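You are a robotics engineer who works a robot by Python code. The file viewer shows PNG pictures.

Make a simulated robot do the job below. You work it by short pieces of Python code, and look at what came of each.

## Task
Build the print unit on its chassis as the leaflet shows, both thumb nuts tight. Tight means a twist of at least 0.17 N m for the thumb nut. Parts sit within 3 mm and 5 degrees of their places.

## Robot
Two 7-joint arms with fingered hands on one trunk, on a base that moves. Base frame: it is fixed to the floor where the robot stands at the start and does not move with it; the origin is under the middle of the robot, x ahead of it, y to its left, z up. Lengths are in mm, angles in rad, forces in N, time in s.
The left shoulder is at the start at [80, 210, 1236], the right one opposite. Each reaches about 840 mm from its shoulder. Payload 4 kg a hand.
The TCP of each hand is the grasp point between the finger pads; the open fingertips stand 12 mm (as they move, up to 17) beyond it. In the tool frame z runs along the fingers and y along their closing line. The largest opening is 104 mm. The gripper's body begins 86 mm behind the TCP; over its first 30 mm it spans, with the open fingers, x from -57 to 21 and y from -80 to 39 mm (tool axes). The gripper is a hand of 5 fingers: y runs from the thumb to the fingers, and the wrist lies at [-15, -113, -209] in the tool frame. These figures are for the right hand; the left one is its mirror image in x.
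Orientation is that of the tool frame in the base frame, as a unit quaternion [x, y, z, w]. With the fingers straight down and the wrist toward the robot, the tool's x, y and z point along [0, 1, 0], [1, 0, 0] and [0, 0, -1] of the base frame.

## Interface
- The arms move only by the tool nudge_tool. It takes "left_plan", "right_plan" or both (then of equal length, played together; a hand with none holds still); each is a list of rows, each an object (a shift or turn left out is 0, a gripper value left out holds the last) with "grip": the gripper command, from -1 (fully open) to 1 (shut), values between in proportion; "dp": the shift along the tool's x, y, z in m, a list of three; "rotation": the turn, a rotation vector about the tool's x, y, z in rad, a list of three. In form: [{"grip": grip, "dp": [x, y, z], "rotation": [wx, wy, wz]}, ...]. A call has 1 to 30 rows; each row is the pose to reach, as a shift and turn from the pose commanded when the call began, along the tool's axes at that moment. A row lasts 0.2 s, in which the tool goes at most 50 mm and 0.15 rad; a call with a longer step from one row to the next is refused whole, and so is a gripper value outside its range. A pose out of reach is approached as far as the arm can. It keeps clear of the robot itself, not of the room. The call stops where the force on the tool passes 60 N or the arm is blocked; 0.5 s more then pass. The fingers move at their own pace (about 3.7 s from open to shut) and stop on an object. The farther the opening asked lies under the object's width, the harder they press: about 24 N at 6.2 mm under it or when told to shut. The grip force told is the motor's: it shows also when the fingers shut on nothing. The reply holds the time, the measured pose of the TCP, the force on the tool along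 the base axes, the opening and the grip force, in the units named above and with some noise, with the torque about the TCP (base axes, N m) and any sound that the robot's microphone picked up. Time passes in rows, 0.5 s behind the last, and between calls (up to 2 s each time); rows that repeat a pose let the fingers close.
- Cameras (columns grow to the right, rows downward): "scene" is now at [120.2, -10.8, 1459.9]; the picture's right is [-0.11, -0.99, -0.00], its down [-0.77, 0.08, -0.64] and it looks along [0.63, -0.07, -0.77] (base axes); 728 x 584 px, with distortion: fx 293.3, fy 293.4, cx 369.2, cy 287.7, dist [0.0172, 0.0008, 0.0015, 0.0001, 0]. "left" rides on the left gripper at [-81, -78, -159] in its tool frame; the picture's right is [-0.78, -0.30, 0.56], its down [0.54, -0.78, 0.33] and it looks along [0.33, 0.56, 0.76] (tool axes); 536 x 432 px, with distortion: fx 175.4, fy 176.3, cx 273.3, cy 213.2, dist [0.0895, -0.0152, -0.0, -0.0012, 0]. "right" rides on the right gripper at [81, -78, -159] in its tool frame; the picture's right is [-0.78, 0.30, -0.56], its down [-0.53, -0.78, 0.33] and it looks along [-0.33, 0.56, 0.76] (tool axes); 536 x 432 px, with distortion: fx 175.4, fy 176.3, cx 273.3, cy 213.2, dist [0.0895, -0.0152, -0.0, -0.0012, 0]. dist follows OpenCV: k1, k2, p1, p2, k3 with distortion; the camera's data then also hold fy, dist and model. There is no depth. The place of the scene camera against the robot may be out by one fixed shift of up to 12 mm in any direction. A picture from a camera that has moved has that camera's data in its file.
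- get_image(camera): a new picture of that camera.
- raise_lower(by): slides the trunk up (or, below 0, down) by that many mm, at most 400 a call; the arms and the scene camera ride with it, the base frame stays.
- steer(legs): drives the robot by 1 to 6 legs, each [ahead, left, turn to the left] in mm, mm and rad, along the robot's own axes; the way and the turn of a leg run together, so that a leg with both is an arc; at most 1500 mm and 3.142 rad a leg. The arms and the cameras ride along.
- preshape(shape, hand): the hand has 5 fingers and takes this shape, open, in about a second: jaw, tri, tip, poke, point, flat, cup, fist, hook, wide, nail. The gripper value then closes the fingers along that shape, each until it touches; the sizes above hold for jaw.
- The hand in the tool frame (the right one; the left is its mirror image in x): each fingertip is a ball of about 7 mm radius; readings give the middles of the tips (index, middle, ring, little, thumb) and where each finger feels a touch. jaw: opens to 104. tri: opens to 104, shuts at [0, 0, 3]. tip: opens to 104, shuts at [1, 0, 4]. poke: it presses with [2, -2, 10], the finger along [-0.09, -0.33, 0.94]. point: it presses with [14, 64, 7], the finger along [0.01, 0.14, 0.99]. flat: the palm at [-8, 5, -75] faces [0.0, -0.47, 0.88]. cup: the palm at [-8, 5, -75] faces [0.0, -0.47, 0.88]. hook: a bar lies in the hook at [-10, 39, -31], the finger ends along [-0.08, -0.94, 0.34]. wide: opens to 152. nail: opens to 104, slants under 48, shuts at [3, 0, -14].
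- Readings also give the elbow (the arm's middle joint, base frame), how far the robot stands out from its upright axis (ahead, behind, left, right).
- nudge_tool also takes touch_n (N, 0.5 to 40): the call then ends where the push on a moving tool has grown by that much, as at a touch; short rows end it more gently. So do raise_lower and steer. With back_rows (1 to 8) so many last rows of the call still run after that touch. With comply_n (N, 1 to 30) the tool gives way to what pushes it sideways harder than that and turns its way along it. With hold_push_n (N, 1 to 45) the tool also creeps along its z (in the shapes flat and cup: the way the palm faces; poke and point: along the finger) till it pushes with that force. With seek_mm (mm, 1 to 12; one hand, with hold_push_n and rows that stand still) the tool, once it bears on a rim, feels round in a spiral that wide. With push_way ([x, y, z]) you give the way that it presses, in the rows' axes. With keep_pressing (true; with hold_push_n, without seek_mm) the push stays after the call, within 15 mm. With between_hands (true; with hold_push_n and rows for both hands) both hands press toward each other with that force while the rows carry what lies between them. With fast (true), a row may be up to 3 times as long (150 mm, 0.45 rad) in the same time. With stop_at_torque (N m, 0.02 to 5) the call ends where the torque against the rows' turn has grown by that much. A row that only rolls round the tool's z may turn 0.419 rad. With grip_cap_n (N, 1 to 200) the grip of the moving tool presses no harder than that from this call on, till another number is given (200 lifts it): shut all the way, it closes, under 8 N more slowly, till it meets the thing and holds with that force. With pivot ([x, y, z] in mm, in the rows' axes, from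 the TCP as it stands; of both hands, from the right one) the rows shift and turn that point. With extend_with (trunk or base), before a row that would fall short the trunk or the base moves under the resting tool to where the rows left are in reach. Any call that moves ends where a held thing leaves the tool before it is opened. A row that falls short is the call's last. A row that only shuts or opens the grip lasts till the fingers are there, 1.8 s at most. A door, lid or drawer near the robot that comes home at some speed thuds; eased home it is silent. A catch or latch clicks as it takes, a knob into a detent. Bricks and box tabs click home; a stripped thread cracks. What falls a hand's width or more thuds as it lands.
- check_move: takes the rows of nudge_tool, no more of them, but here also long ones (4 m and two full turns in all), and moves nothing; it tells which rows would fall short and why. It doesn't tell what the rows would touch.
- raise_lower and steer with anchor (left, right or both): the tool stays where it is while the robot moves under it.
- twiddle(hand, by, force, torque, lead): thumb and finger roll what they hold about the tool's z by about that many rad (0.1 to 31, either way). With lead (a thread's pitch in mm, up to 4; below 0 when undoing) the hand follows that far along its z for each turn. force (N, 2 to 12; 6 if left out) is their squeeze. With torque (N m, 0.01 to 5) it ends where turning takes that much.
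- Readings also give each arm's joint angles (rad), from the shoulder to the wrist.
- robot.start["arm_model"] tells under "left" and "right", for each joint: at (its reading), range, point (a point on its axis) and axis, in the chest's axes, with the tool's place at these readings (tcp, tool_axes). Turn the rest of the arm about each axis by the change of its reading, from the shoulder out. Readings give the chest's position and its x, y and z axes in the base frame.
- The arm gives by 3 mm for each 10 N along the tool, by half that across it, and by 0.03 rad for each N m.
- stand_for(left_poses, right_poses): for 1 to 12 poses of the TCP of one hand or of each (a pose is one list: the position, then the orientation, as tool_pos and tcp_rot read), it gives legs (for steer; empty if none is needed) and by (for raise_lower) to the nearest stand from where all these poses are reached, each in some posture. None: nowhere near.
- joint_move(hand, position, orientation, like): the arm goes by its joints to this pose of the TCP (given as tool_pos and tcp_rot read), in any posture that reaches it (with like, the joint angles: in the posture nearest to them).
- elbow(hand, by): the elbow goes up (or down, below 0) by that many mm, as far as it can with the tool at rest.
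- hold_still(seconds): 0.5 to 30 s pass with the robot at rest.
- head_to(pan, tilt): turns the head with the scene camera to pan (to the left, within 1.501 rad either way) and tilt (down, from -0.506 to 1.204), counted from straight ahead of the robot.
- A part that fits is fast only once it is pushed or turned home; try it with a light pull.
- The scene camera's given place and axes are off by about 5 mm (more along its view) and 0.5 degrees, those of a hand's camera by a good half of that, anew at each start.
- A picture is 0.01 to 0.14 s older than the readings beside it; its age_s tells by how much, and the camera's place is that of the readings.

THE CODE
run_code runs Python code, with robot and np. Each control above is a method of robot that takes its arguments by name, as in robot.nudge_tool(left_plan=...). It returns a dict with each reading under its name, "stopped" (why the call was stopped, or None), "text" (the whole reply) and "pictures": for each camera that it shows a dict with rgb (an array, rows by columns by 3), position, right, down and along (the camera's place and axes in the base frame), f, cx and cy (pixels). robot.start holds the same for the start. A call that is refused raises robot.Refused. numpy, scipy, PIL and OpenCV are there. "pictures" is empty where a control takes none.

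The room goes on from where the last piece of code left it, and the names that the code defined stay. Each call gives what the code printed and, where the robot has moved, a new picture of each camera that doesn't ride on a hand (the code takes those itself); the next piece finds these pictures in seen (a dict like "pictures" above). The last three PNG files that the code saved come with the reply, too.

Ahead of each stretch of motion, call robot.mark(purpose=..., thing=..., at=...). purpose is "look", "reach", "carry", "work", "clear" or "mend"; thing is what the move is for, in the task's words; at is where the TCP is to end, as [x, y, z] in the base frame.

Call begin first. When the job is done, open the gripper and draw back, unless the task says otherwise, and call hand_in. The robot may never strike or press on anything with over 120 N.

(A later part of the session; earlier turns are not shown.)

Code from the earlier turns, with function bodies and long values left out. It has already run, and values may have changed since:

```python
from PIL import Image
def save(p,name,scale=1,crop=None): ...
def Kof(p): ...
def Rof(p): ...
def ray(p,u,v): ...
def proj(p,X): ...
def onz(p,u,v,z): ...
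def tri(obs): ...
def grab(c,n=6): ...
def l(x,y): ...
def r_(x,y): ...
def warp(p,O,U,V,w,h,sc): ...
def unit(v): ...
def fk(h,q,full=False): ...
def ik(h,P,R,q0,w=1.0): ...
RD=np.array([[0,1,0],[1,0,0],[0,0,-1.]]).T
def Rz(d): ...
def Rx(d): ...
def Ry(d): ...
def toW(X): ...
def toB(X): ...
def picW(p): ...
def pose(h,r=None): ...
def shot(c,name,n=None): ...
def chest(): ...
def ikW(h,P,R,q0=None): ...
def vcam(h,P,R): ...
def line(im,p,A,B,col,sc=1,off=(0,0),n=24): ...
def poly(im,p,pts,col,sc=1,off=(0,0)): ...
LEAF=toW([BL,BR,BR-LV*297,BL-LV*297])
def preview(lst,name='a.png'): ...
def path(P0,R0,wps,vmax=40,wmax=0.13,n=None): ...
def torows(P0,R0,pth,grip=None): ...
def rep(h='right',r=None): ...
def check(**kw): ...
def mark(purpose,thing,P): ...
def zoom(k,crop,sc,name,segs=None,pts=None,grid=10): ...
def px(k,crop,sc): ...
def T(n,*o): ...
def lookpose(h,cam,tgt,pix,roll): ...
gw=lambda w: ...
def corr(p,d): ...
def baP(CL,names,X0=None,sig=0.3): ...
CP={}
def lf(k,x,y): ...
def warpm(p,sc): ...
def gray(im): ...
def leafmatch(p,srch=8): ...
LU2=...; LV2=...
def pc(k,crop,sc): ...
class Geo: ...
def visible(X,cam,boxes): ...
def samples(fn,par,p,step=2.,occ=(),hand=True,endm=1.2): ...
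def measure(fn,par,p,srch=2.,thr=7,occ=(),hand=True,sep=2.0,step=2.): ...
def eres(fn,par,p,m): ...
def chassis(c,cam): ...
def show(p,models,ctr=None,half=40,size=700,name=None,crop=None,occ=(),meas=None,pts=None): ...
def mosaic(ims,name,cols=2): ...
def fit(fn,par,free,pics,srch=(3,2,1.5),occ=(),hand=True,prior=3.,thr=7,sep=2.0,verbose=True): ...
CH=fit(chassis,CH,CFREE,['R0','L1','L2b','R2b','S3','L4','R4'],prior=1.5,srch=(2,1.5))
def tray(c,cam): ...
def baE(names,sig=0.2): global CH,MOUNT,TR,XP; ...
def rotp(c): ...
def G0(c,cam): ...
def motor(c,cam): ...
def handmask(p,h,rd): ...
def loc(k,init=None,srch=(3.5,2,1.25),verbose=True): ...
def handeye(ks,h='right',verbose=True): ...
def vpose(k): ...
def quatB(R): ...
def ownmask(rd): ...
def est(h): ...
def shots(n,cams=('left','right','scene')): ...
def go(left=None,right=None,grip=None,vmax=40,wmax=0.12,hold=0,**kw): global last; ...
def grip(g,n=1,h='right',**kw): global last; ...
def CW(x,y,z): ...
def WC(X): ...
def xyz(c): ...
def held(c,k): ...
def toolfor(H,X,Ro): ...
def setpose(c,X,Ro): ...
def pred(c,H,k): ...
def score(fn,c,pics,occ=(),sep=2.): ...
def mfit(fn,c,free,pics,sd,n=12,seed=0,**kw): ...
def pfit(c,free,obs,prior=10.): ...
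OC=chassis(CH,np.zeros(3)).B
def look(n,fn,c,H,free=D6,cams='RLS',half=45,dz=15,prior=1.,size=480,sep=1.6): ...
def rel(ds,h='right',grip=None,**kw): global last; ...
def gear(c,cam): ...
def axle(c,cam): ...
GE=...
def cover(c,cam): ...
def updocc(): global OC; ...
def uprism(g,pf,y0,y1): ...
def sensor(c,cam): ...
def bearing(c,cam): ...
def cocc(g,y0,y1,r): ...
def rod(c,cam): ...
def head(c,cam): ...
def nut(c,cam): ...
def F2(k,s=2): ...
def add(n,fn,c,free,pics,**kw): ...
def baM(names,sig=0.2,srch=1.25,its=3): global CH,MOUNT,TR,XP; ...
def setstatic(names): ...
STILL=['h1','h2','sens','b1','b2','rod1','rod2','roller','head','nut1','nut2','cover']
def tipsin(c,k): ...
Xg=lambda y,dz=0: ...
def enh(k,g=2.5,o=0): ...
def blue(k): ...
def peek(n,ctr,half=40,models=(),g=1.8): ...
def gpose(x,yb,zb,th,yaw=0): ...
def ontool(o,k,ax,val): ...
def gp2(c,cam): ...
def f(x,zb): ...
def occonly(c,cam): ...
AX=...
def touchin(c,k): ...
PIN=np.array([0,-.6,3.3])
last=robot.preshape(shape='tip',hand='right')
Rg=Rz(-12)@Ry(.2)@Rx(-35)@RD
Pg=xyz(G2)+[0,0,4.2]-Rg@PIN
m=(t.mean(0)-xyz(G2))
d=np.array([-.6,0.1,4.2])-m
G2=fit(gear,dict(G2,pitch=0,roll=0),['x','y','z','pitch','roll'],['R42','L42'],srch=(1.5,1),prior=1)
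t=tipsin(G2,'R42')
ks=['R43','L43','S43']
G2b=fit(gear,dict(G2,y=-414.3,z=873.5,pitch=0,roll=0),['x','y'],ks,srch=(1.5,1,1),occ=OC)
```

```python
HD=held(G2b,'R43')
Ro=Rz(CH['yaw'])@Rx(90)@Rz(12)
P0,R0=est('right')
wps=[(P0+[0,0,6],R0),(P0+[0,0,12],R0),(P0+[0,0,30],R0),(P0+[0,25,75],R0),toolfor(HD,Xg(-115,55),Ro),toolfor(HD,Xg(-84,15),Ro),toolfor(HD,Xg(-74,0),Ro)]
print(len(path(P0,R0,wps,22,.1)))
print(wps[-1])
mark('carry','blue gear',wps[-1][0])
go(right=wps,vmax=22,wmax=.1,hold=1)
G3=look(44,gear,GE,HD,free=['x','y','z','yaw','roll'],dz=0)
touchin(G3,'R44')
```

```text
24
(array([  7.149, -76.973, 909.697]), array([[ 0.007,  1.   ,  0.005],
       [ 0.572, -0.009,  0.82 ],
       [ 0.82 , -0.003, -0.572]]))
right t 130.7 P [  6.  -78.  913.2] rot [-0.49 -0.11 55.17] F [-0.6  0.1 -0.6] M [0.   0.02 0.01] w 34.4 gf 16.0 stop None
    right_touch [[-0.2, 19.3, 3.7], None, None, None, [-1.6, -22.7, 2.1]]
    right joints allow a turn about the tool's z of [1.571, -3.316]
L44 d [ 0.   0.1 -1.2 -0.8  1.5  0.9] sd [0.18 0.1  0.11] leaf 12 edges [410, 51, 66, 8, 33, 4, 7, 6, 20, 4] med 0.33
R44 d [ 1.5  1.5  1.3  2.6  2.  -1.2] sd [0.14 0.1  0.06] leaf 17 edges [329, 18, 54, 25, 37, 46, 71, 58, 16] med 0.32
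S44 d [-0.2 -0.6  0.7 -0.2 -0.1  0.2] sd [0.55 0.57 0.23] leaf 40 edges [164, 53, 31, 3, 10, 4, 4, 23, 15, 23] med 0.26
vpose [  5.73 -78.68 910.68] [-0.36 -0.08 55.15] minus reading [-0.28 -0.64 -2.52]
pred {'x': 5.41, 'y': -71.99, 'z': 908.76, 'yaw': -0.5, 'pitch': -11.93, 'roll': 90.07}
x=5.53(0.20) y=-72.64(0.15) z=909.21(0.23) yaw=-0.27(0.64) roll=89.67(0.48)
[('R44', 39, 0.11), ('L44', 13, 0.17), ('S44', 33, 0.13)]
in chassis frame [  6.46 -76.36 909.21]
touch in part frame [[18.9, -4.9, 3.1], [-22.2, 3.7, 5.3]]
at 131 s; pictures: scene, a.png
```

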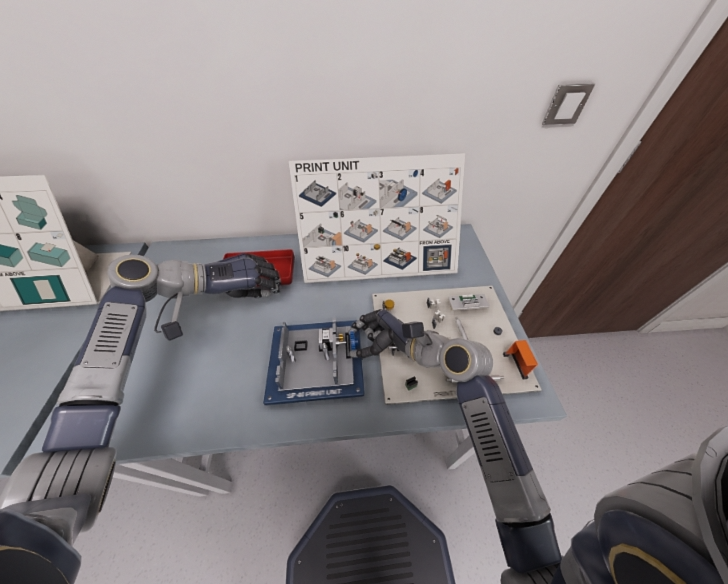

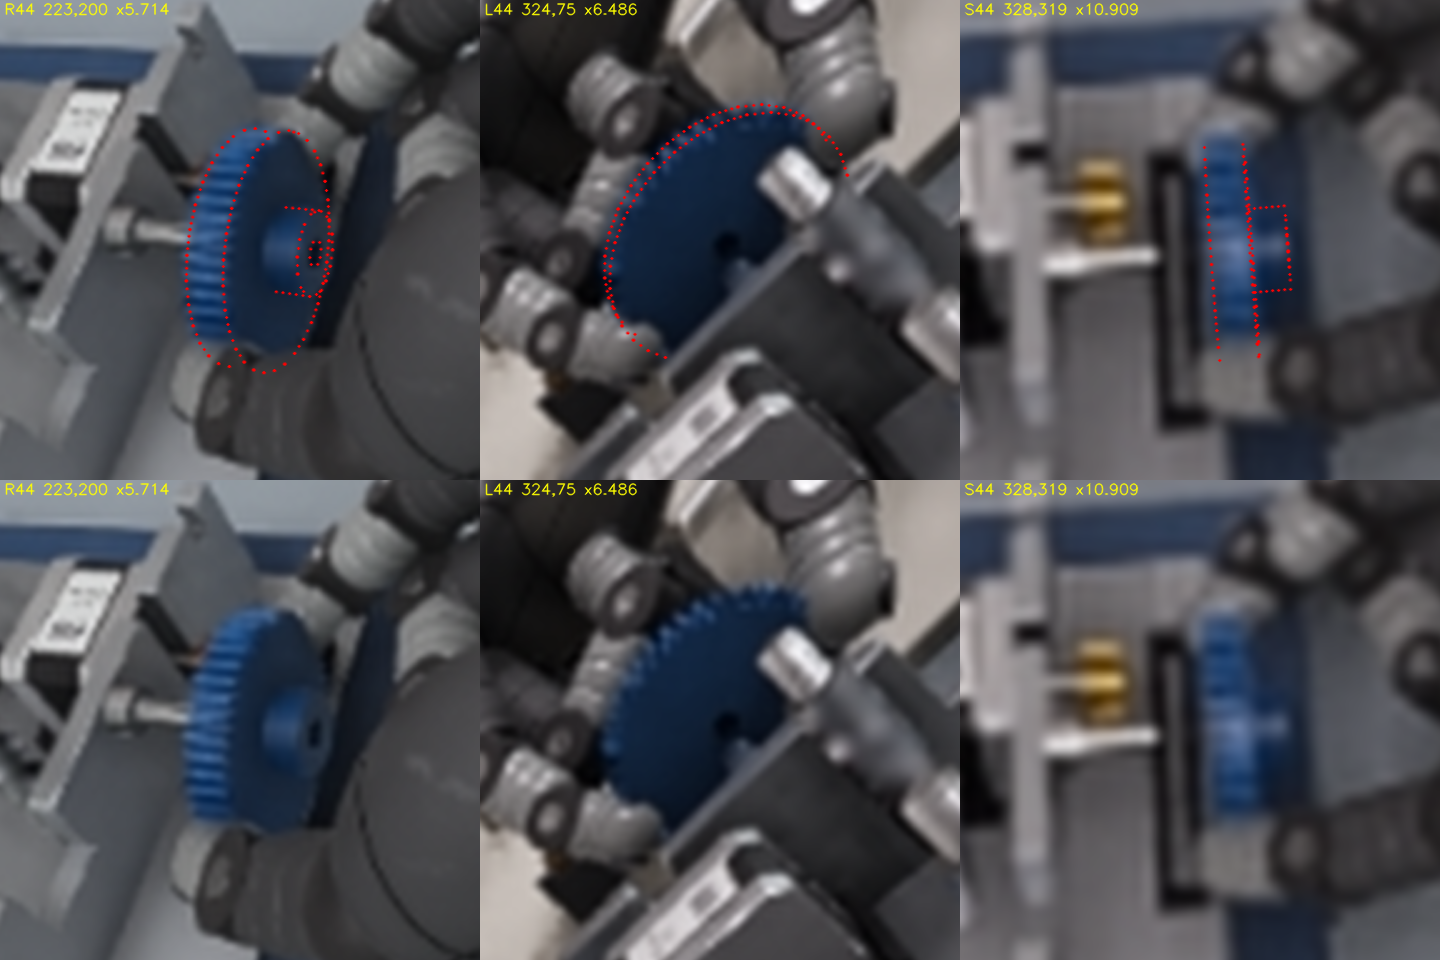

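```python
HD=held(G3,'R44')
wps=[toolfor(HD,Xg(-70),Ro),toolfor(HD,Xg(-50.7),Ro)]
mark('carry','blue gear',wps[-1][0])
go(right=wps,vmax=1.5,touch_n=4)
G4=look(45,gear,G3,HD,free=['x','y','z','yaw','roll'],dz=0)
touchin(G4,'R45')
```

```text
right t 134.7 P [  7.6 -53.  911.5] rot [-0.6  -0.36 55.69] F [-0.  -0.2 -0.8] M [-0.02  0.03 -0.05] w 34.4 gf 15.6 stop None
    right_touch [[0.4, 19.3, 4.3], None, None, None, [0.0, -22.0, 3.5]]
    right joints allow a turn about the tool's z of [2.443, -3.316]
L45 d [ 0.   0.1 -1.4 -0.8  1.4  1. ] sd [0.18 0.1  0.11] leaf 12 edges [396, 48, 60, 8, 36, 4, 14, 6, 20] med 0.33
R45 d [2.1 1.5 1.5 1.7 0.4 0.7] sd [0.14 0.14 0.07] leaf 16 edges [294, 17, 67, 35, 1, 9, 30] med 0.29
S45 d [-0.2 -0.4  0.6 -0.1 -0.1  0.2] sd [0.55 0.56 0.23] leaf 40 edges [161, 53, 30, 3, 2, 8, 4, 7, 23, 22, 23] med 0.25
vpose [  7.15 -53.05 909.  ] [-0.63 -0.42 55.65] minus reading [-0.49 -0.06 -2.5 ]
pred {'x': 6.99, 'y': -46.99, 'z': 907.58, 'yaw': -0.81, 'pitch': -11.89, 'roll': 90.18}
x=6.80(0.26) y=-46.77(0.21) z=907.98(0.28) yaw=-1.01(0.78) roll=90.53(0.75)
[('R45', 35, 0.2), ('L45', 15, 0.34), ('S45', 19, 0.22)]
in chassis frame [  7.43 -50.48 907.98]
touch in part frame [[19.1, -5.2, 2.4], [-21.3, 3.6, 3.5]]
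at 135 s; pictures: scene, a.png
```

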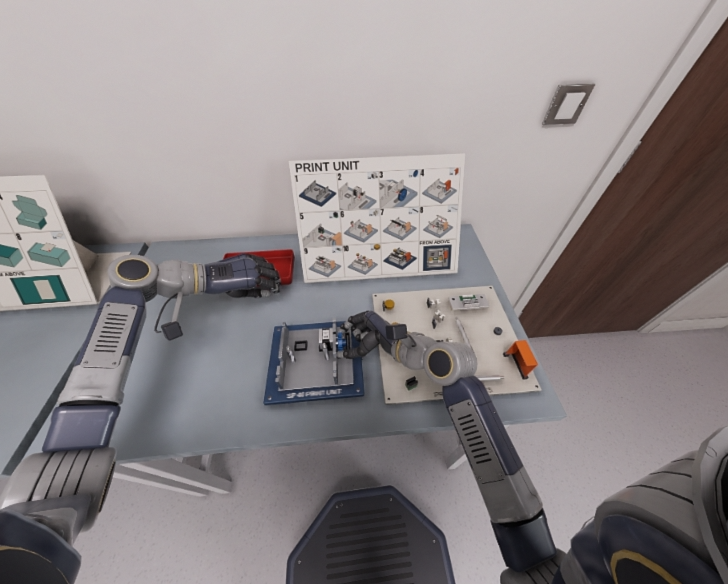

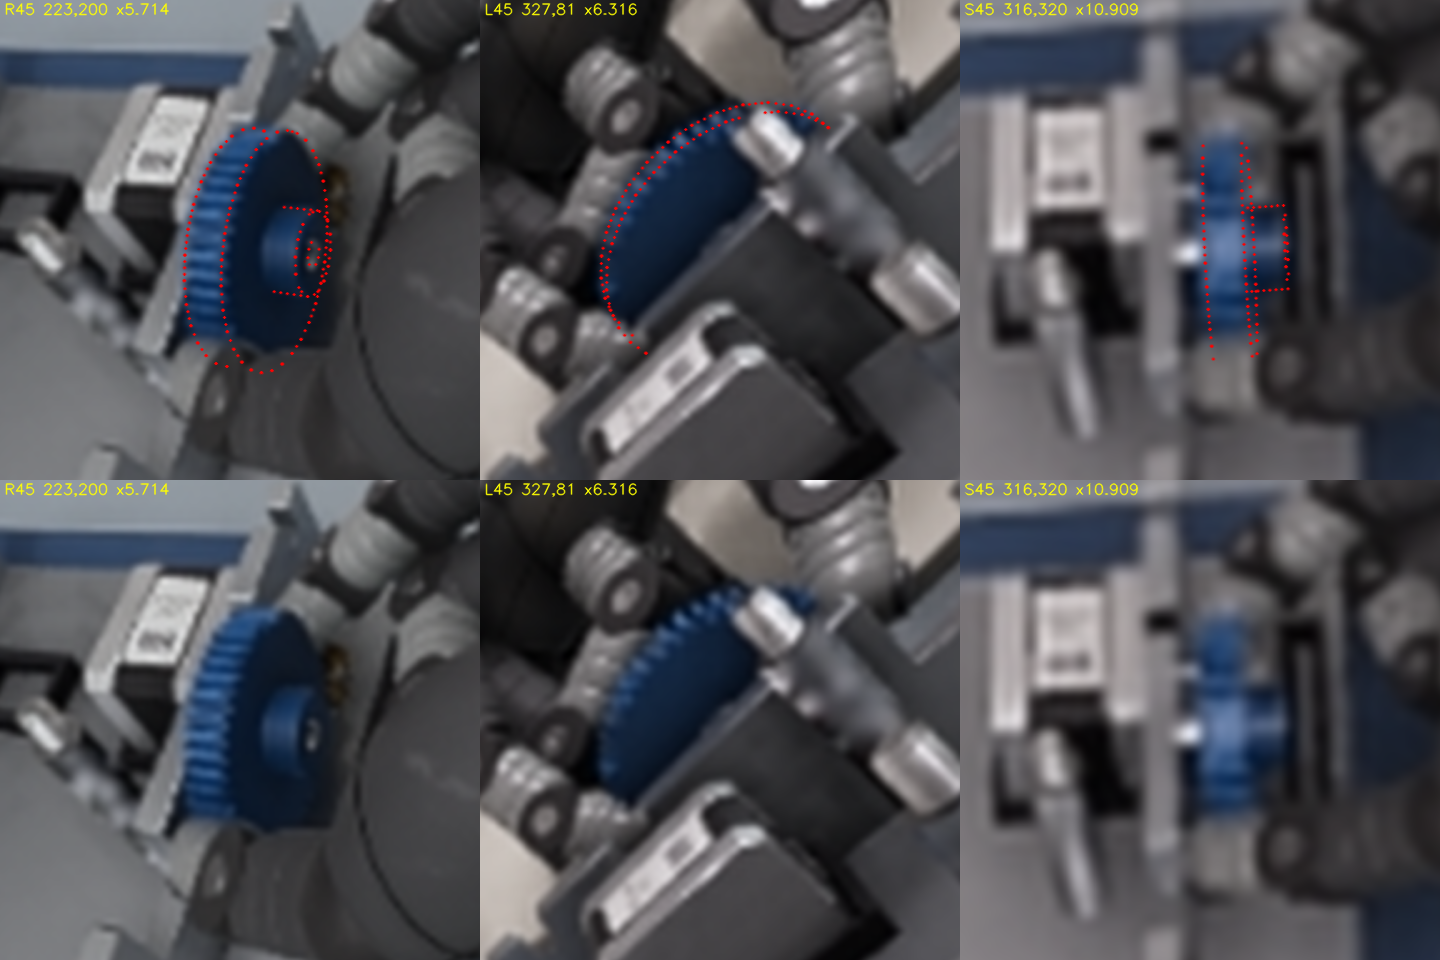

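```python
P0,R0=est('right')
mark('work','blue gear',P0+[0,-12,2])
grip(gw(55),3)
rel([[0,-6,0],[0,-12,1],[0,-18,2]])
grip(gw(21),3)
peek(46,Xg(-58),45,[(gear,G4)])
G5=fit(gear,G4,['y'],['R46','S46'],srch=(1.5,1,1),occ=OC);print(WC(xyz(G5)))
```

```text
right t 137.1 P [  7.9 -53.  911.1] rot [-0.74 -0.43 55.68] F [ 0.5 -0.5 -0.4] M [ 0.04 -0.01 -0.02] w 56.2 gf 0.1 stop None
    right_mean force [-0.49, -0.98, -0.21]
    right_touch [[2.8, 36.9, 12.1], None, None, None, None]
    right joints allow a turn about the tool's z of [2.443, -3.316]
[0.3, 35.4, 3.2] [-0.5, -35.8, 2.9]
right t 138.2 P [  7.1 -69.5 912.4] rot [-0.6  -0.36 55.69] F [ 0.3 -0.3  0.4] M [0.01 0.01 0.03] w 55.5 gf 0.1 stop None
    right joints allow a turn about the tool's z of [1.571, -3.316]
right t 139.7 P [  7.1 -69.6 912.5] rot [-0.6  -0.36 55.69] F [-0.  -0.4  0.2] M [-0.01 -0.03  0.02] w 20.6 gf 0.1 stop None
    right_mean force [-0.08, 0.03, -0.01]
    right joints allow a turn about the tool's z of [1.571, -3.316]
[0.5, 17.3, 4.1] [0.2, -18.5, 2.0]
L46 d [-0.   0.2 -1.2 -0.8  1.6  0.9] sd [0.18 0.1  0.11] leaf 12 edges [414, 51, 66, 8, 35, 3, 10, 6, 20, 4] med 0.34
R46 d [ 1.6  1.1  2.  -0.7  1.  -2.6] sd [0.12 0.11 0.06] leaf 17 edges [332, 18, 56, 34, 36, 34, 66, 17, 25] med 0.3
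S46 d [-0.3 -0.6  0.7 -0.3  0.   0.3] sd [0.55 0.57 0.23] leaf 40 edges [162, 52, 31, 3, 1, 10, 5, 7, 24, 16, 23] med 0.27
vpose [  6.65 -69.94 911.08] [-0.62 -0.41 55.65] minus reading [-0.48 -0.33 -1.42]
touch []
tips [[24.9, -70.0, 909.1], [4.4, -117.3, 930.6], [0.2, -133.5, 921.5], [-0.6, -146.1, 915.5], [-10.9, -71.9, 910.2]] [[0.5, 17.3, 4.1], [-8.5, -3.3, -47.0], [-25.2, -7.4, -55.3], [-37.3, -8.2, -62.3], [0.2, -18.5, 2.0]]
y=-47.07(0.15)
[('R46', 47, 0.2), ('S46', 20, 0.37)]
[  7.43  -50.79  907.977]
at 140 s; pictures: scene, a.png
```

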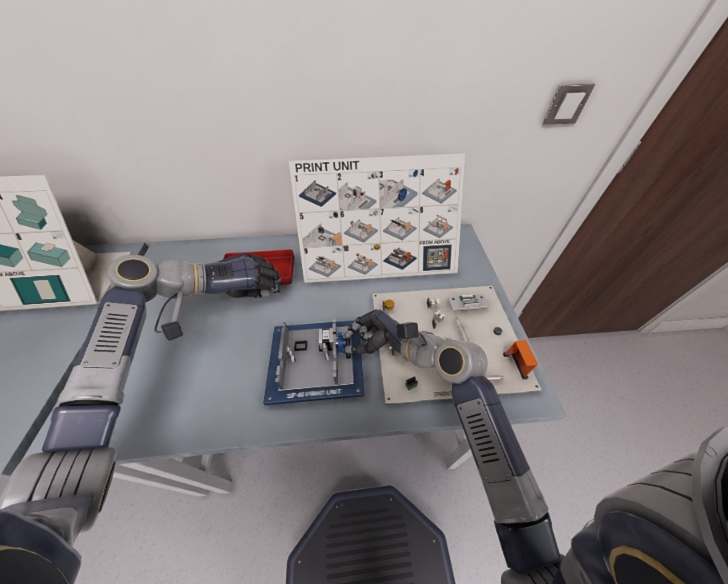

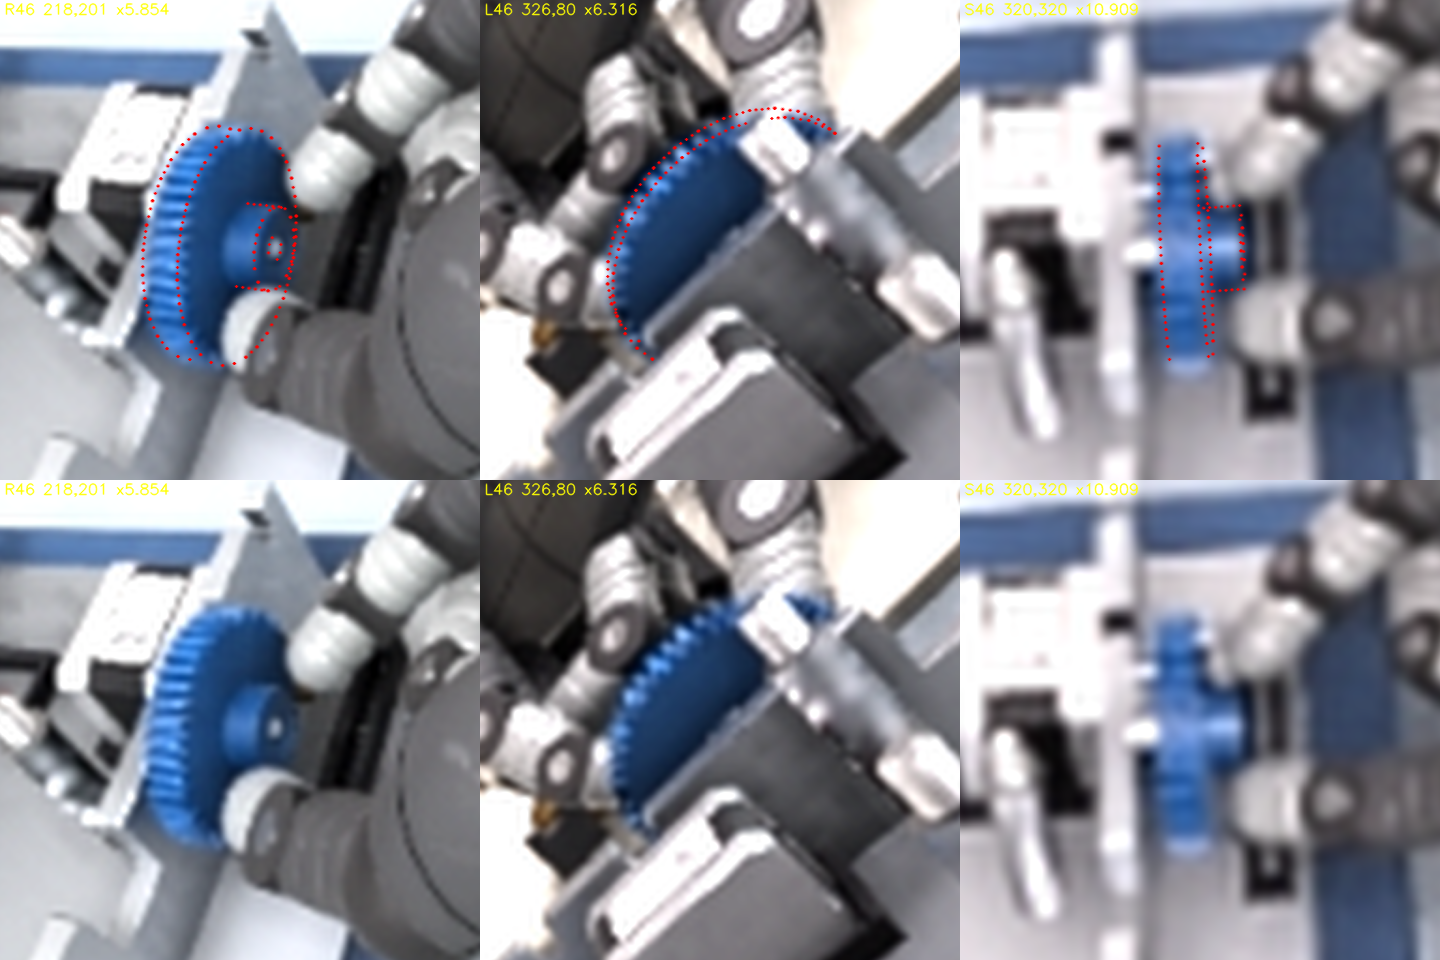

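```python
P0,R0=est('right')
mark('work','blue gear',P0+[0,7,0])
rel([[0.05*i,0.8*i,0] for i in range(1,13)],touch_n=11)
print([l for l in last['text'].split('\n') if 'heard' in l or 'sound' in l])
peek(47,Xg(-58),45,[(gear,G4)])
G5=fit(gear,G4,['y'],['R47','S47'],srch=(1.5,1,1),occ=OC);print(WC(xyz(G5)))
```

```text
right t 142.6 P [  7.7 -65.1 913.6] rot [-0.87 -0.53 55.52] F [-3.  -7.6 -0.4] M [-0.01  0.03 -0.06] w 20.5 gf 3.7 stop None
    right_touch [[3.4, 9.9, 6.6], None, None, None, [-0.9, -21.0, 10.7]]
    right joints allow a turn about the tool's z of [1.571, -3.316]
[]
L47 d [-0.1 -0.7 -0.3 -0.   1.   0.4] sd [0.17 0.09 0.11] leaf 11 edges [413, 51, 66, 8, 38, 1, 17, 6, 20, 6] med 0.31
R47 d [ 0.8  0.5  0.1  1.  -0.1 -2. ] sd [0.11 0.11 0.05] leaf 16 edges [324, 17, 60, 33, 25, 40, 58, 8, 24] med 0.31
S47 d [-0.3 -0.3  0.7  0.   0.1  0.3] sd [0.56 0.55 0.23] leaf 40 edges [161, 53, 31, 3, 2, 11, 8, 7, 23, 15, 23] med 0.28
vpose [  7.01 -65.35 911.16] [-0.88 -0.57 55.53] minus reading [-0.69 -0.22 -2.44]
touch [[17.8, -61.7, 910.2], None, None, None, [-13.1, -60.6, 904.5]]
tips [[19.6, -66.4, 910.8], [5.4, -117.6, 935.3], [1.1, -134.3, 926.0], [-1.0, -144.9, 919.4], [-11.2, -66.2, 908.8]] [[1.3, 11.7, 2.4], [-7.6, -2.4, -53.7], [-24.7, -6.6, -62.2], [-36.2, -8.6, -67.2], [-0.5, -19.1, 3.7]]
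y=-46.94(0.16)
[('R47', 38, 0.2), ('S47', 15, 0.29)]
[  7.428 -50.66  907.977]
at 143 s; pictures: scene, a.png
```

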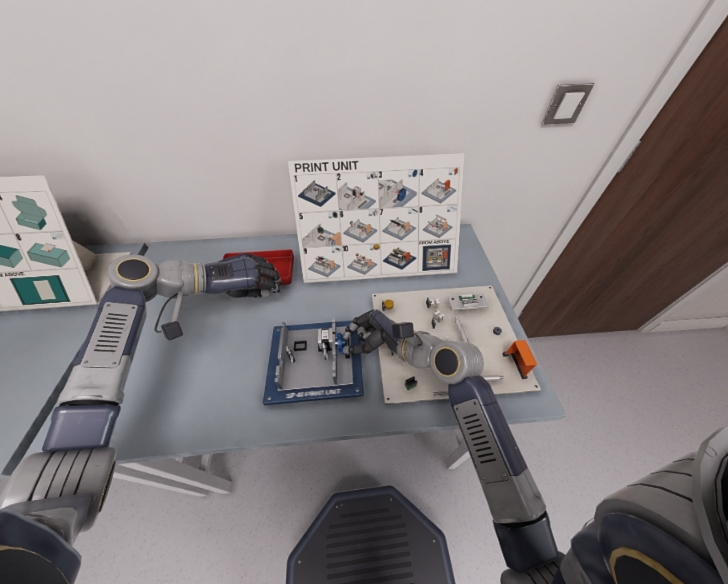

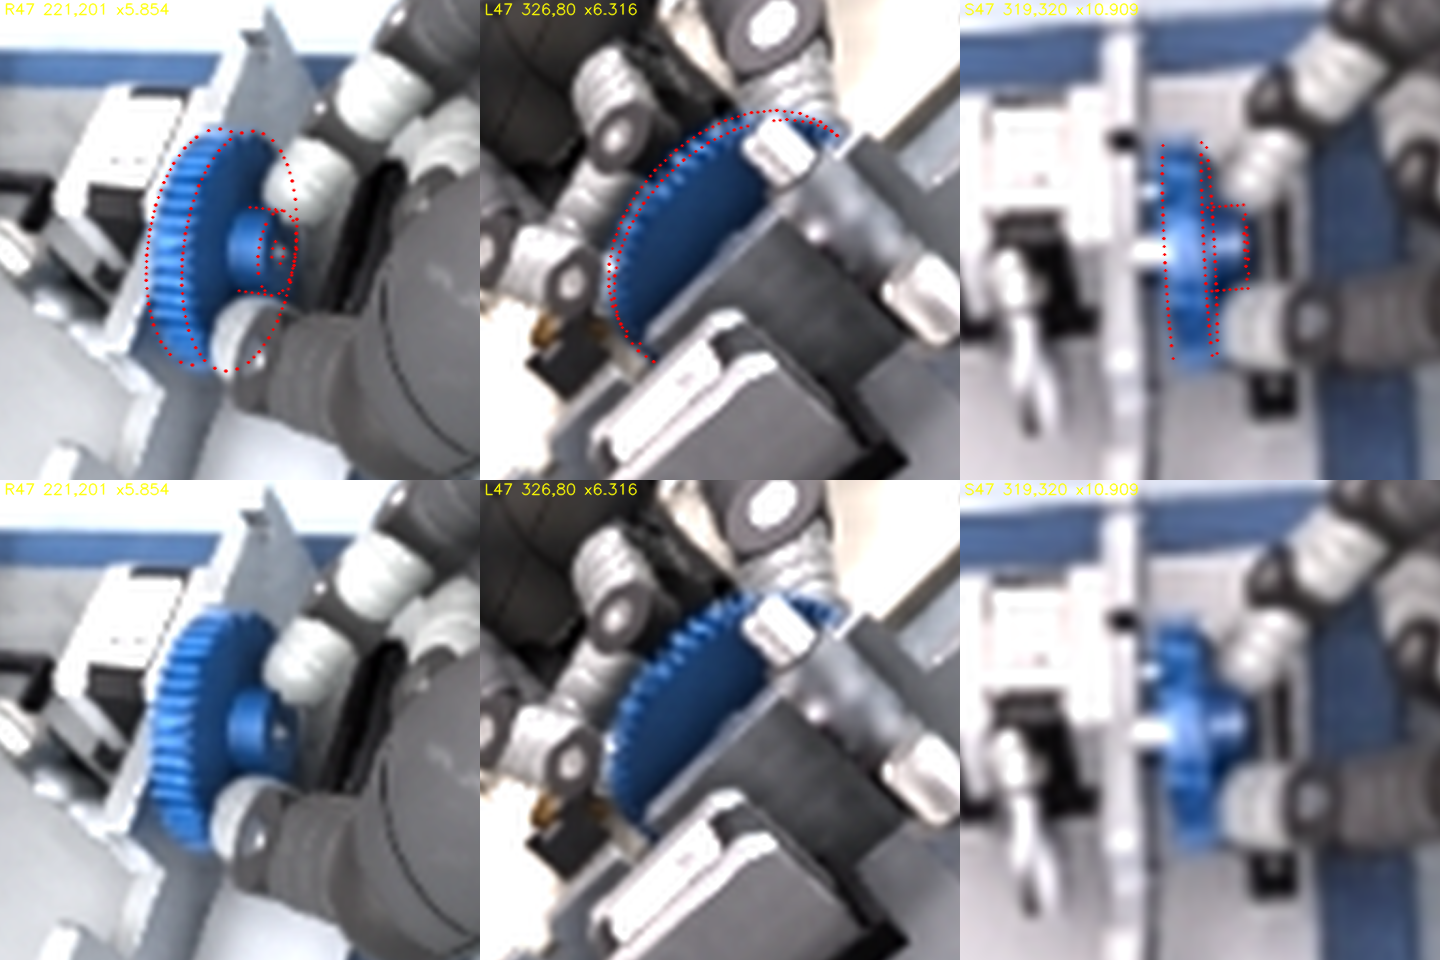

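```python
G5=fit(gear,G4,['x','y','z','yaw','roll'],['R47','S47','L47'],srch=(1.5,1,1),occ=OC);print(WC(xyz(G5)))
print(list(CP.keys()))
import os
print(os.listdir('.'))
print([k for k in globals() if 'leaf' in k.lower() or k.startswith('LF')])
mosaic([show(enh(k,2.2),[],Xg(-56),28,700) for k in('R47','S47')],'a.png',2)
```

```text
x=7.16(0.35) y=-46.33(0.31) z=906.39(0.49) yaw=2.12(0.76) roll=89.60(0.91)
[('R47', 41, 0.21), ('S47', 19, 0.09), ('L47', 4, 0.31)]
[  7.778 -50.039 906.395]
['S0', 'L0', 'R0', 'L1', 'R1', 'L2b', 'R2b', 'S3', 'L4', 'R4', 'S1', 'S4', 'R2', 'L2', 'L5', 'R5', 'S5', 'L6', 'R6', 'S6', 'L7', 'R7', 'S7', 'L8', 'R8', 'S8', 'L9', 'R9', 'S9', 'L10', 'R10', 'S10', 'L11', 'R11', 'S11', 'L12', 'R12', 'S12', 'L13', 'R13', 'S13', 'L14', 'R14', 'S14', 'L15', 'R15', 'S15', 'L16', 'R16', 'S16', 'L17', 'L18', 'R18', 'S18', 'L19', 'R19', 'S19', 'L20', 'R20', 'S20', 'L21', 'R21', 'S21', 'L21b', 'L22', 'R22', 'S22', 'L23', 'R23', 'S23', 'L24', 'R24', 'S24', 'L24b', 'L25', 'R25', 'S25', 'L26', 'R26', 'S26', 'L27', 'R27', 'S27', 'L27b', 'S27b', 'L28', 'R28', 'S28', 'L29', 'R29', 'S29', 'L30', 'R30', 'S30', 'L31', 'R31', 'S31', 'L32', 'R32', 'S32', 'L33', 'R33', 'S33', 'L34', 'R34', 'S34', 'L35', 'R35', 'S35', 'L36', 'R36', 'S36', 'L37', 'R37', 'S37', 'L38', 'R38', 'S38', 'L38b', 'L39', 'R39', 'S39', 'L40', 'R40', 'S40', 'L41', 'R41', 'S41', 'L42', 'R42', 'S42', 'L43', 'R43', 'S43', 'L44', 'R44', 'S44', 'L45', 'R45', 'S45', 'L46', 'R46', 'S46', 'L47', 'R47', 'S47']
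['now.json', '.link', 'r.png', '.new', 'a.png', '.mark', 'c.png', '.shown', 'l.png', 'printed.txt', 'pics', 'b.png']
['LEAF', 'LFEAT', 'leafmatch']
at 143 s; pictures: a.png
```

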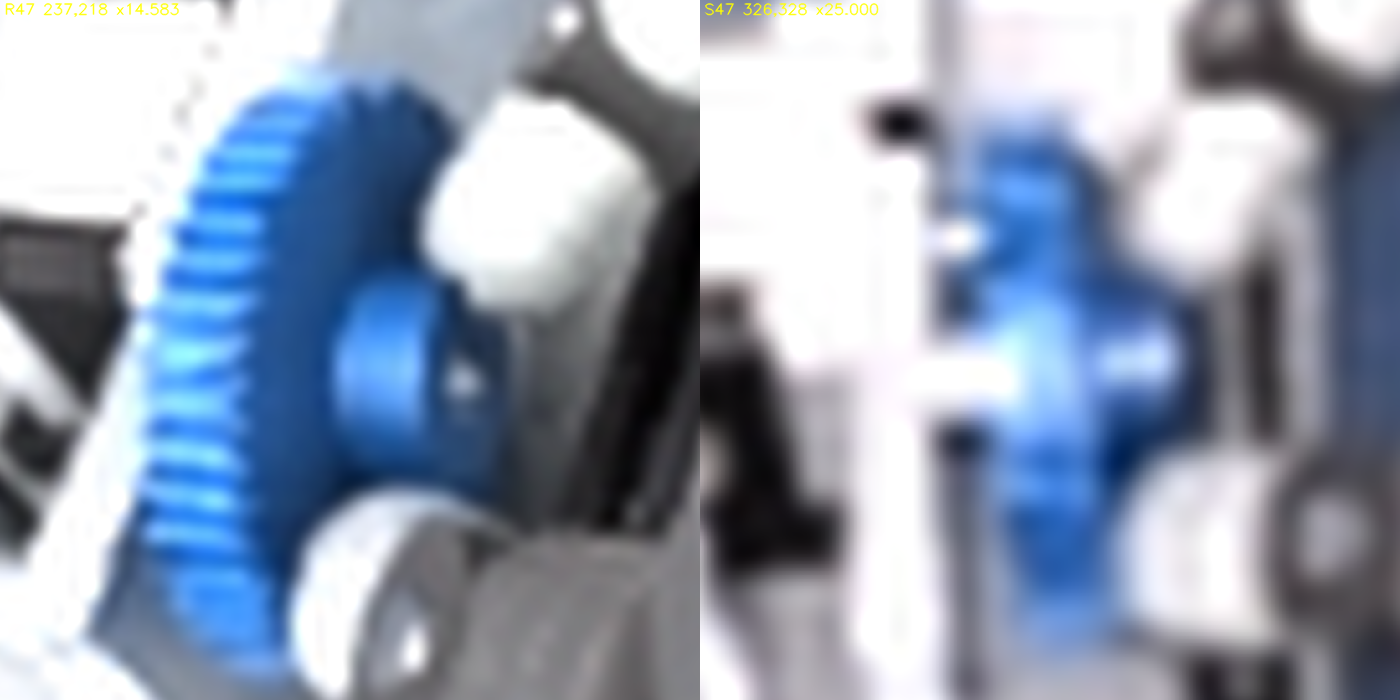

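```python
ctr=LEAF.mean(0);res=[]
for k,p in CP.items():
    try:
        im,ok=warpm(p,1)
        q=proj(p,np.array([ctr,ctr+LU2*10,ctr+LV2*10]));a=abs(np.cross(q[1]-q[0],q[2]-q[0]))
        res.append((a*ok.mean(),k,ok.mean()))
    except Exception as e: pass
res.sort(reverse=True);print([(k,round(a,1),round(o,2)) for a,k,o in res[:12]])
Image.fromarray(warpm(CP[res[0][1]],3.5)[0]).save('a.png')
```

```text
[('R45', np.float64(51.0), np.float64(0.48)), ('R23', np.float64(50.6), np.float64(0.47)), ('R24', np.float64(50.6), np.float64(0.47)), ('R22', np.float64(50.1), np.float64(0.5)), ('R25', np.float64(49.7), np.float64(0.49)), ('R47', np.float64(48.9), np.float64(0.51)), ('R46', np.float64(48.4), np.float64(0.52)), ('R26', np.float64(47.6), np.float64(0.51)), ('R44', np.float64(47.4), np.float64(0.53)), ('R21', np.float64(47.4), np.float64(0.54)), ('R27', np.float64(45.8), np.float64(0.54)), ('R35', np.float64(45.2), np.float64(0.58))]
Traceback (most recent call last):
  File "code87", line 9, in <module>
    Image.fromarray(warpm(CP[res[0][1]],3.5)[0]).save('a.png')
    ~~~~~~~~~~~~~~~^^^^^^^^^^^^^^^^^^^^^^^^^^^^^
TypeError: Cannot handle this data type: (1, 1, 3), <f4
at 143 s; pictures: none, as the robot has not moved
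```

```python
full=[(a,k,o) for a,k,o in res if o>.85];print([(k,round(a,1),round(o,2)) for a,k,o in full[:12]])
def u8(im):
    im=np.asarray(im,float);return np.clip(im*(240/np.percentile(im,97)),0,255).astype(np.uint8)
Image.fromarray(u8(warpm(CP['R44'],3)[0])).save('a.png')
Image.fromarray(u8(warpm(CP[full[0][1]],3)[0])).save('b.png')
```

```text
[('L1', np.float64(28.0), np.float64(0.9)), ('S4', np.float64(15.9), np.float64(1.0)), ('S13', np.float64(15.9), np.float64(1.0)), ('S18', np.float64(15.9), np.float64(1.0)), ('S10', np.float64(15.9), np.float64(1.0)), ('S8', np.float64(15.9), np.float64(1.0)), ('S9', np.float64(15.9), np.float64(1.0)), ('S11', np.float64(15.9), np.float64(1.0)), ('S12', np.float64(15.9), np.float64(1.0)), ('S5', np.float64(15.9), np.float64(1.0)), ('S29', np.float64(15.9), np.float64(1.0)), ('S15', np.float64(15.9), np.float64(1.0))]
at 143 s; pictures: a.png, b.png
```

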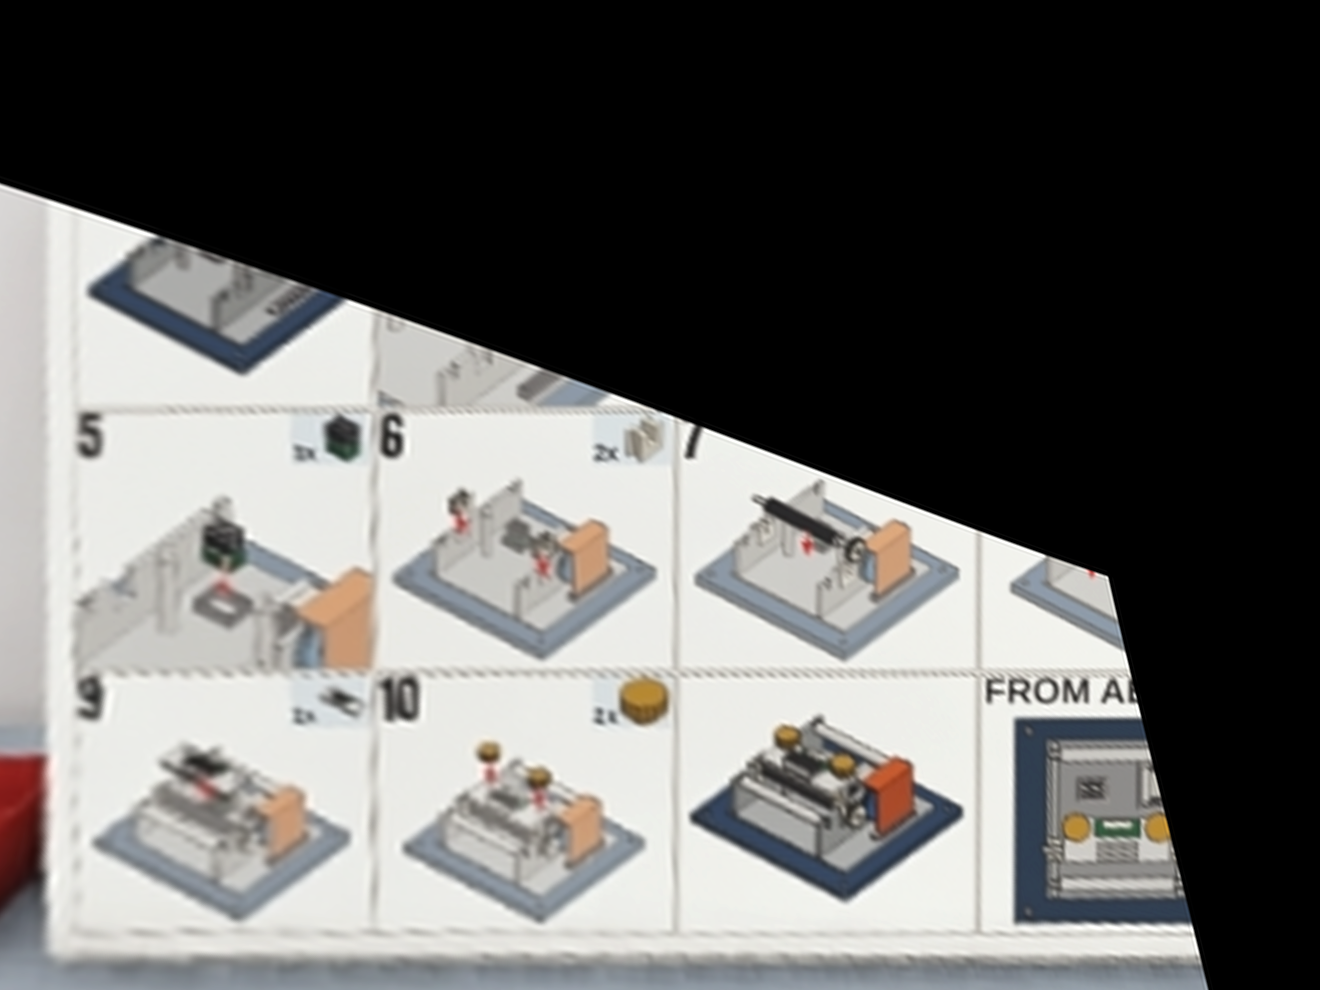

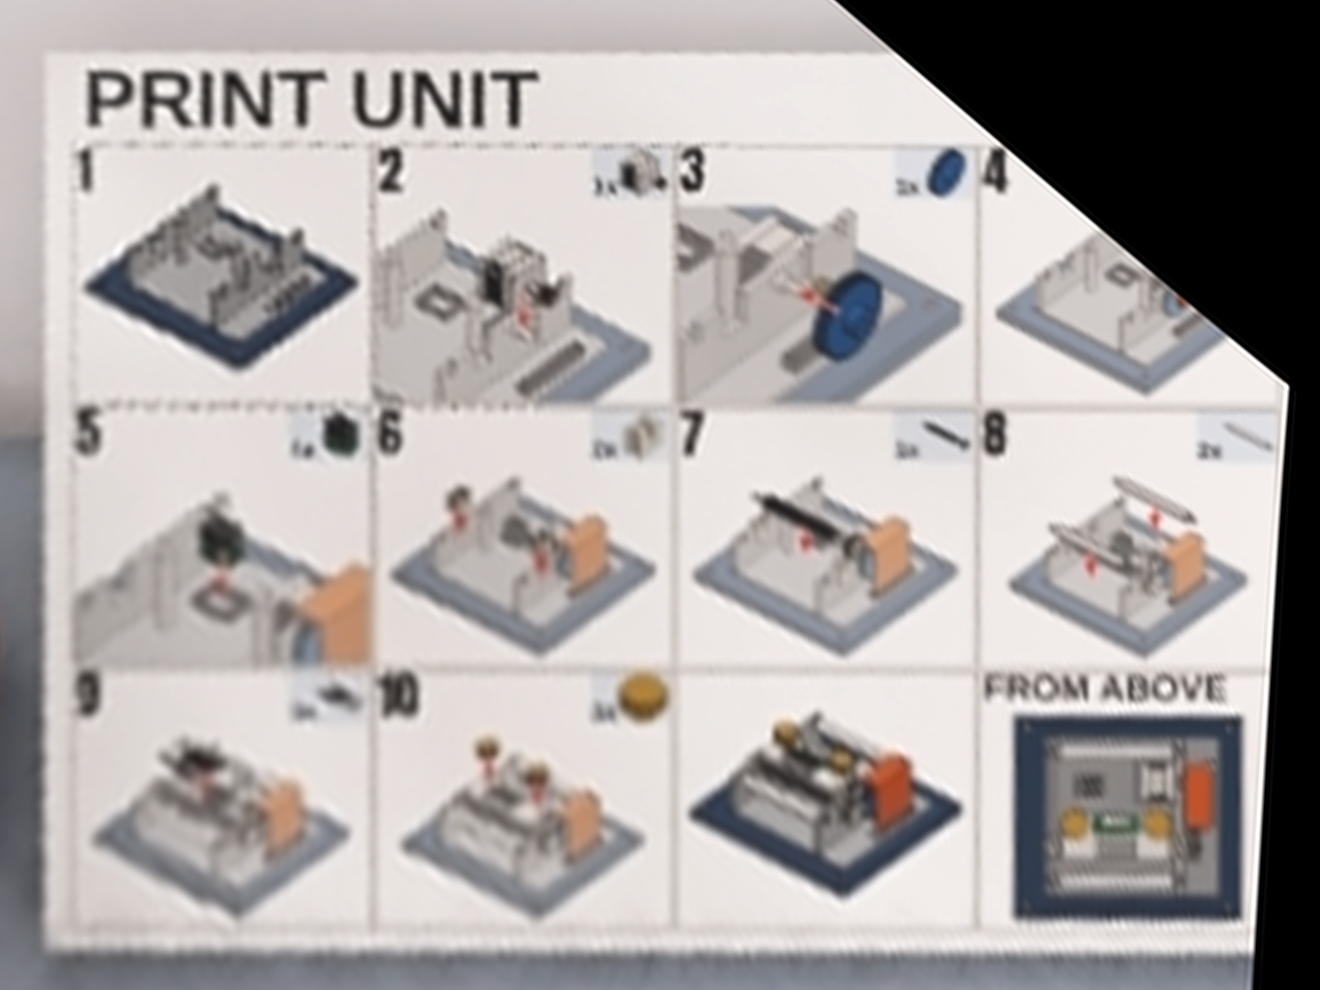

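```python
def heard(): print('sound:',[l for l in last['text'].split('\n') if 'heard' in l or 'sound' in l])
rel([[0.1*i,0.7*i,0] for i in range(1,9)],touch_n=8);heard()
peek(48,Xg(-58),45,[(gear,G4)])
G5=fit(gear,G4,['x','y','z','yaw','roll'],['R48','S48','L48'],srch=(1.5,1,1),occ=OC);print(WC(xyz(G5)))
```

```text
right t 144.6 P [  7.6 -65.4 913.3] rot [-0.72 -0.41 55.24] F [-3.  -5.6  0.4] M [-0.02 -0.02 -0.03] w 21.8 gf 3.1 stop stopped in row 7 (right hand): the force on the tool changed by as much as was asked; the commanded pose now lies on the row's line, as far along as the tool got
    right_touch [[4.0, 14.0, 11.2], None, None, None, [-0.1, -20.6, 10.2]]
    right joints allow a turn about the tool's z of [1.571, -3.316]
    stopped in row 7 (right hand) the force on the tool changed by as much as was asked; the commanded pose now lies on the row's line, as far along as the tool got
sound: []
L48 d [-0.3  0.7 -0.9  1.1  0.1  0.6] sd [0.17 0.09 0.11] leaf 12 edges [402, 51, 65, 8, 37, 4, 14, 6, 20, 5] med 0.35
R48 d [1.6 0.7 1.  0.5 1.4 0.2] sd [0.12 0.12 0.05] leaf 16 edges [324, 17, 59, 36, 26, 44, 58, 10, 24] med 0.29
S48 d [-0.8 -0.2  0.6  0.1  0.1 -0.1] sd [0.58 0.55 0.23] leaf 40 edges [161, 53, 30, 3, 1, 11, 7, 7, 23, 15, 23] med 0.25
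vpose [  6.97 -65.56 910.89] [-0.88 -0.39 55.12] minus reading [-0.61 -0.17 -2.41]
touch [[21.8, -57.8, 907.6], None, None, None, [-12.8, -60.9, 905.2]]
tips [[22.0, -66.9, 910.2], [4.3, -118.2, 935.2], [2.0, -134.1, 925.3], [0.8, -144.5, 919.6], [-11.3, -66.5, 908.5]] [[0.9, 14.2, 2.3], [-8.1, -3.6, -54.0], [-25.3, -5.8, -61.4], [-35.9, -6.9, -66.7], [-0.5, -19.1, 3.7]]
x=6.91(0.30) y=-46.62(0.23) z=906.98(0.46) yaw=2.36(0.70) roll=90.93(0.73)
[('R48', 41, 0.15), ('S48', 29, 0.14), ('L48', 2, 0.21)]
[  7.528 -50.333 906.979]
at 145 s; pictures: scene, a.png
```

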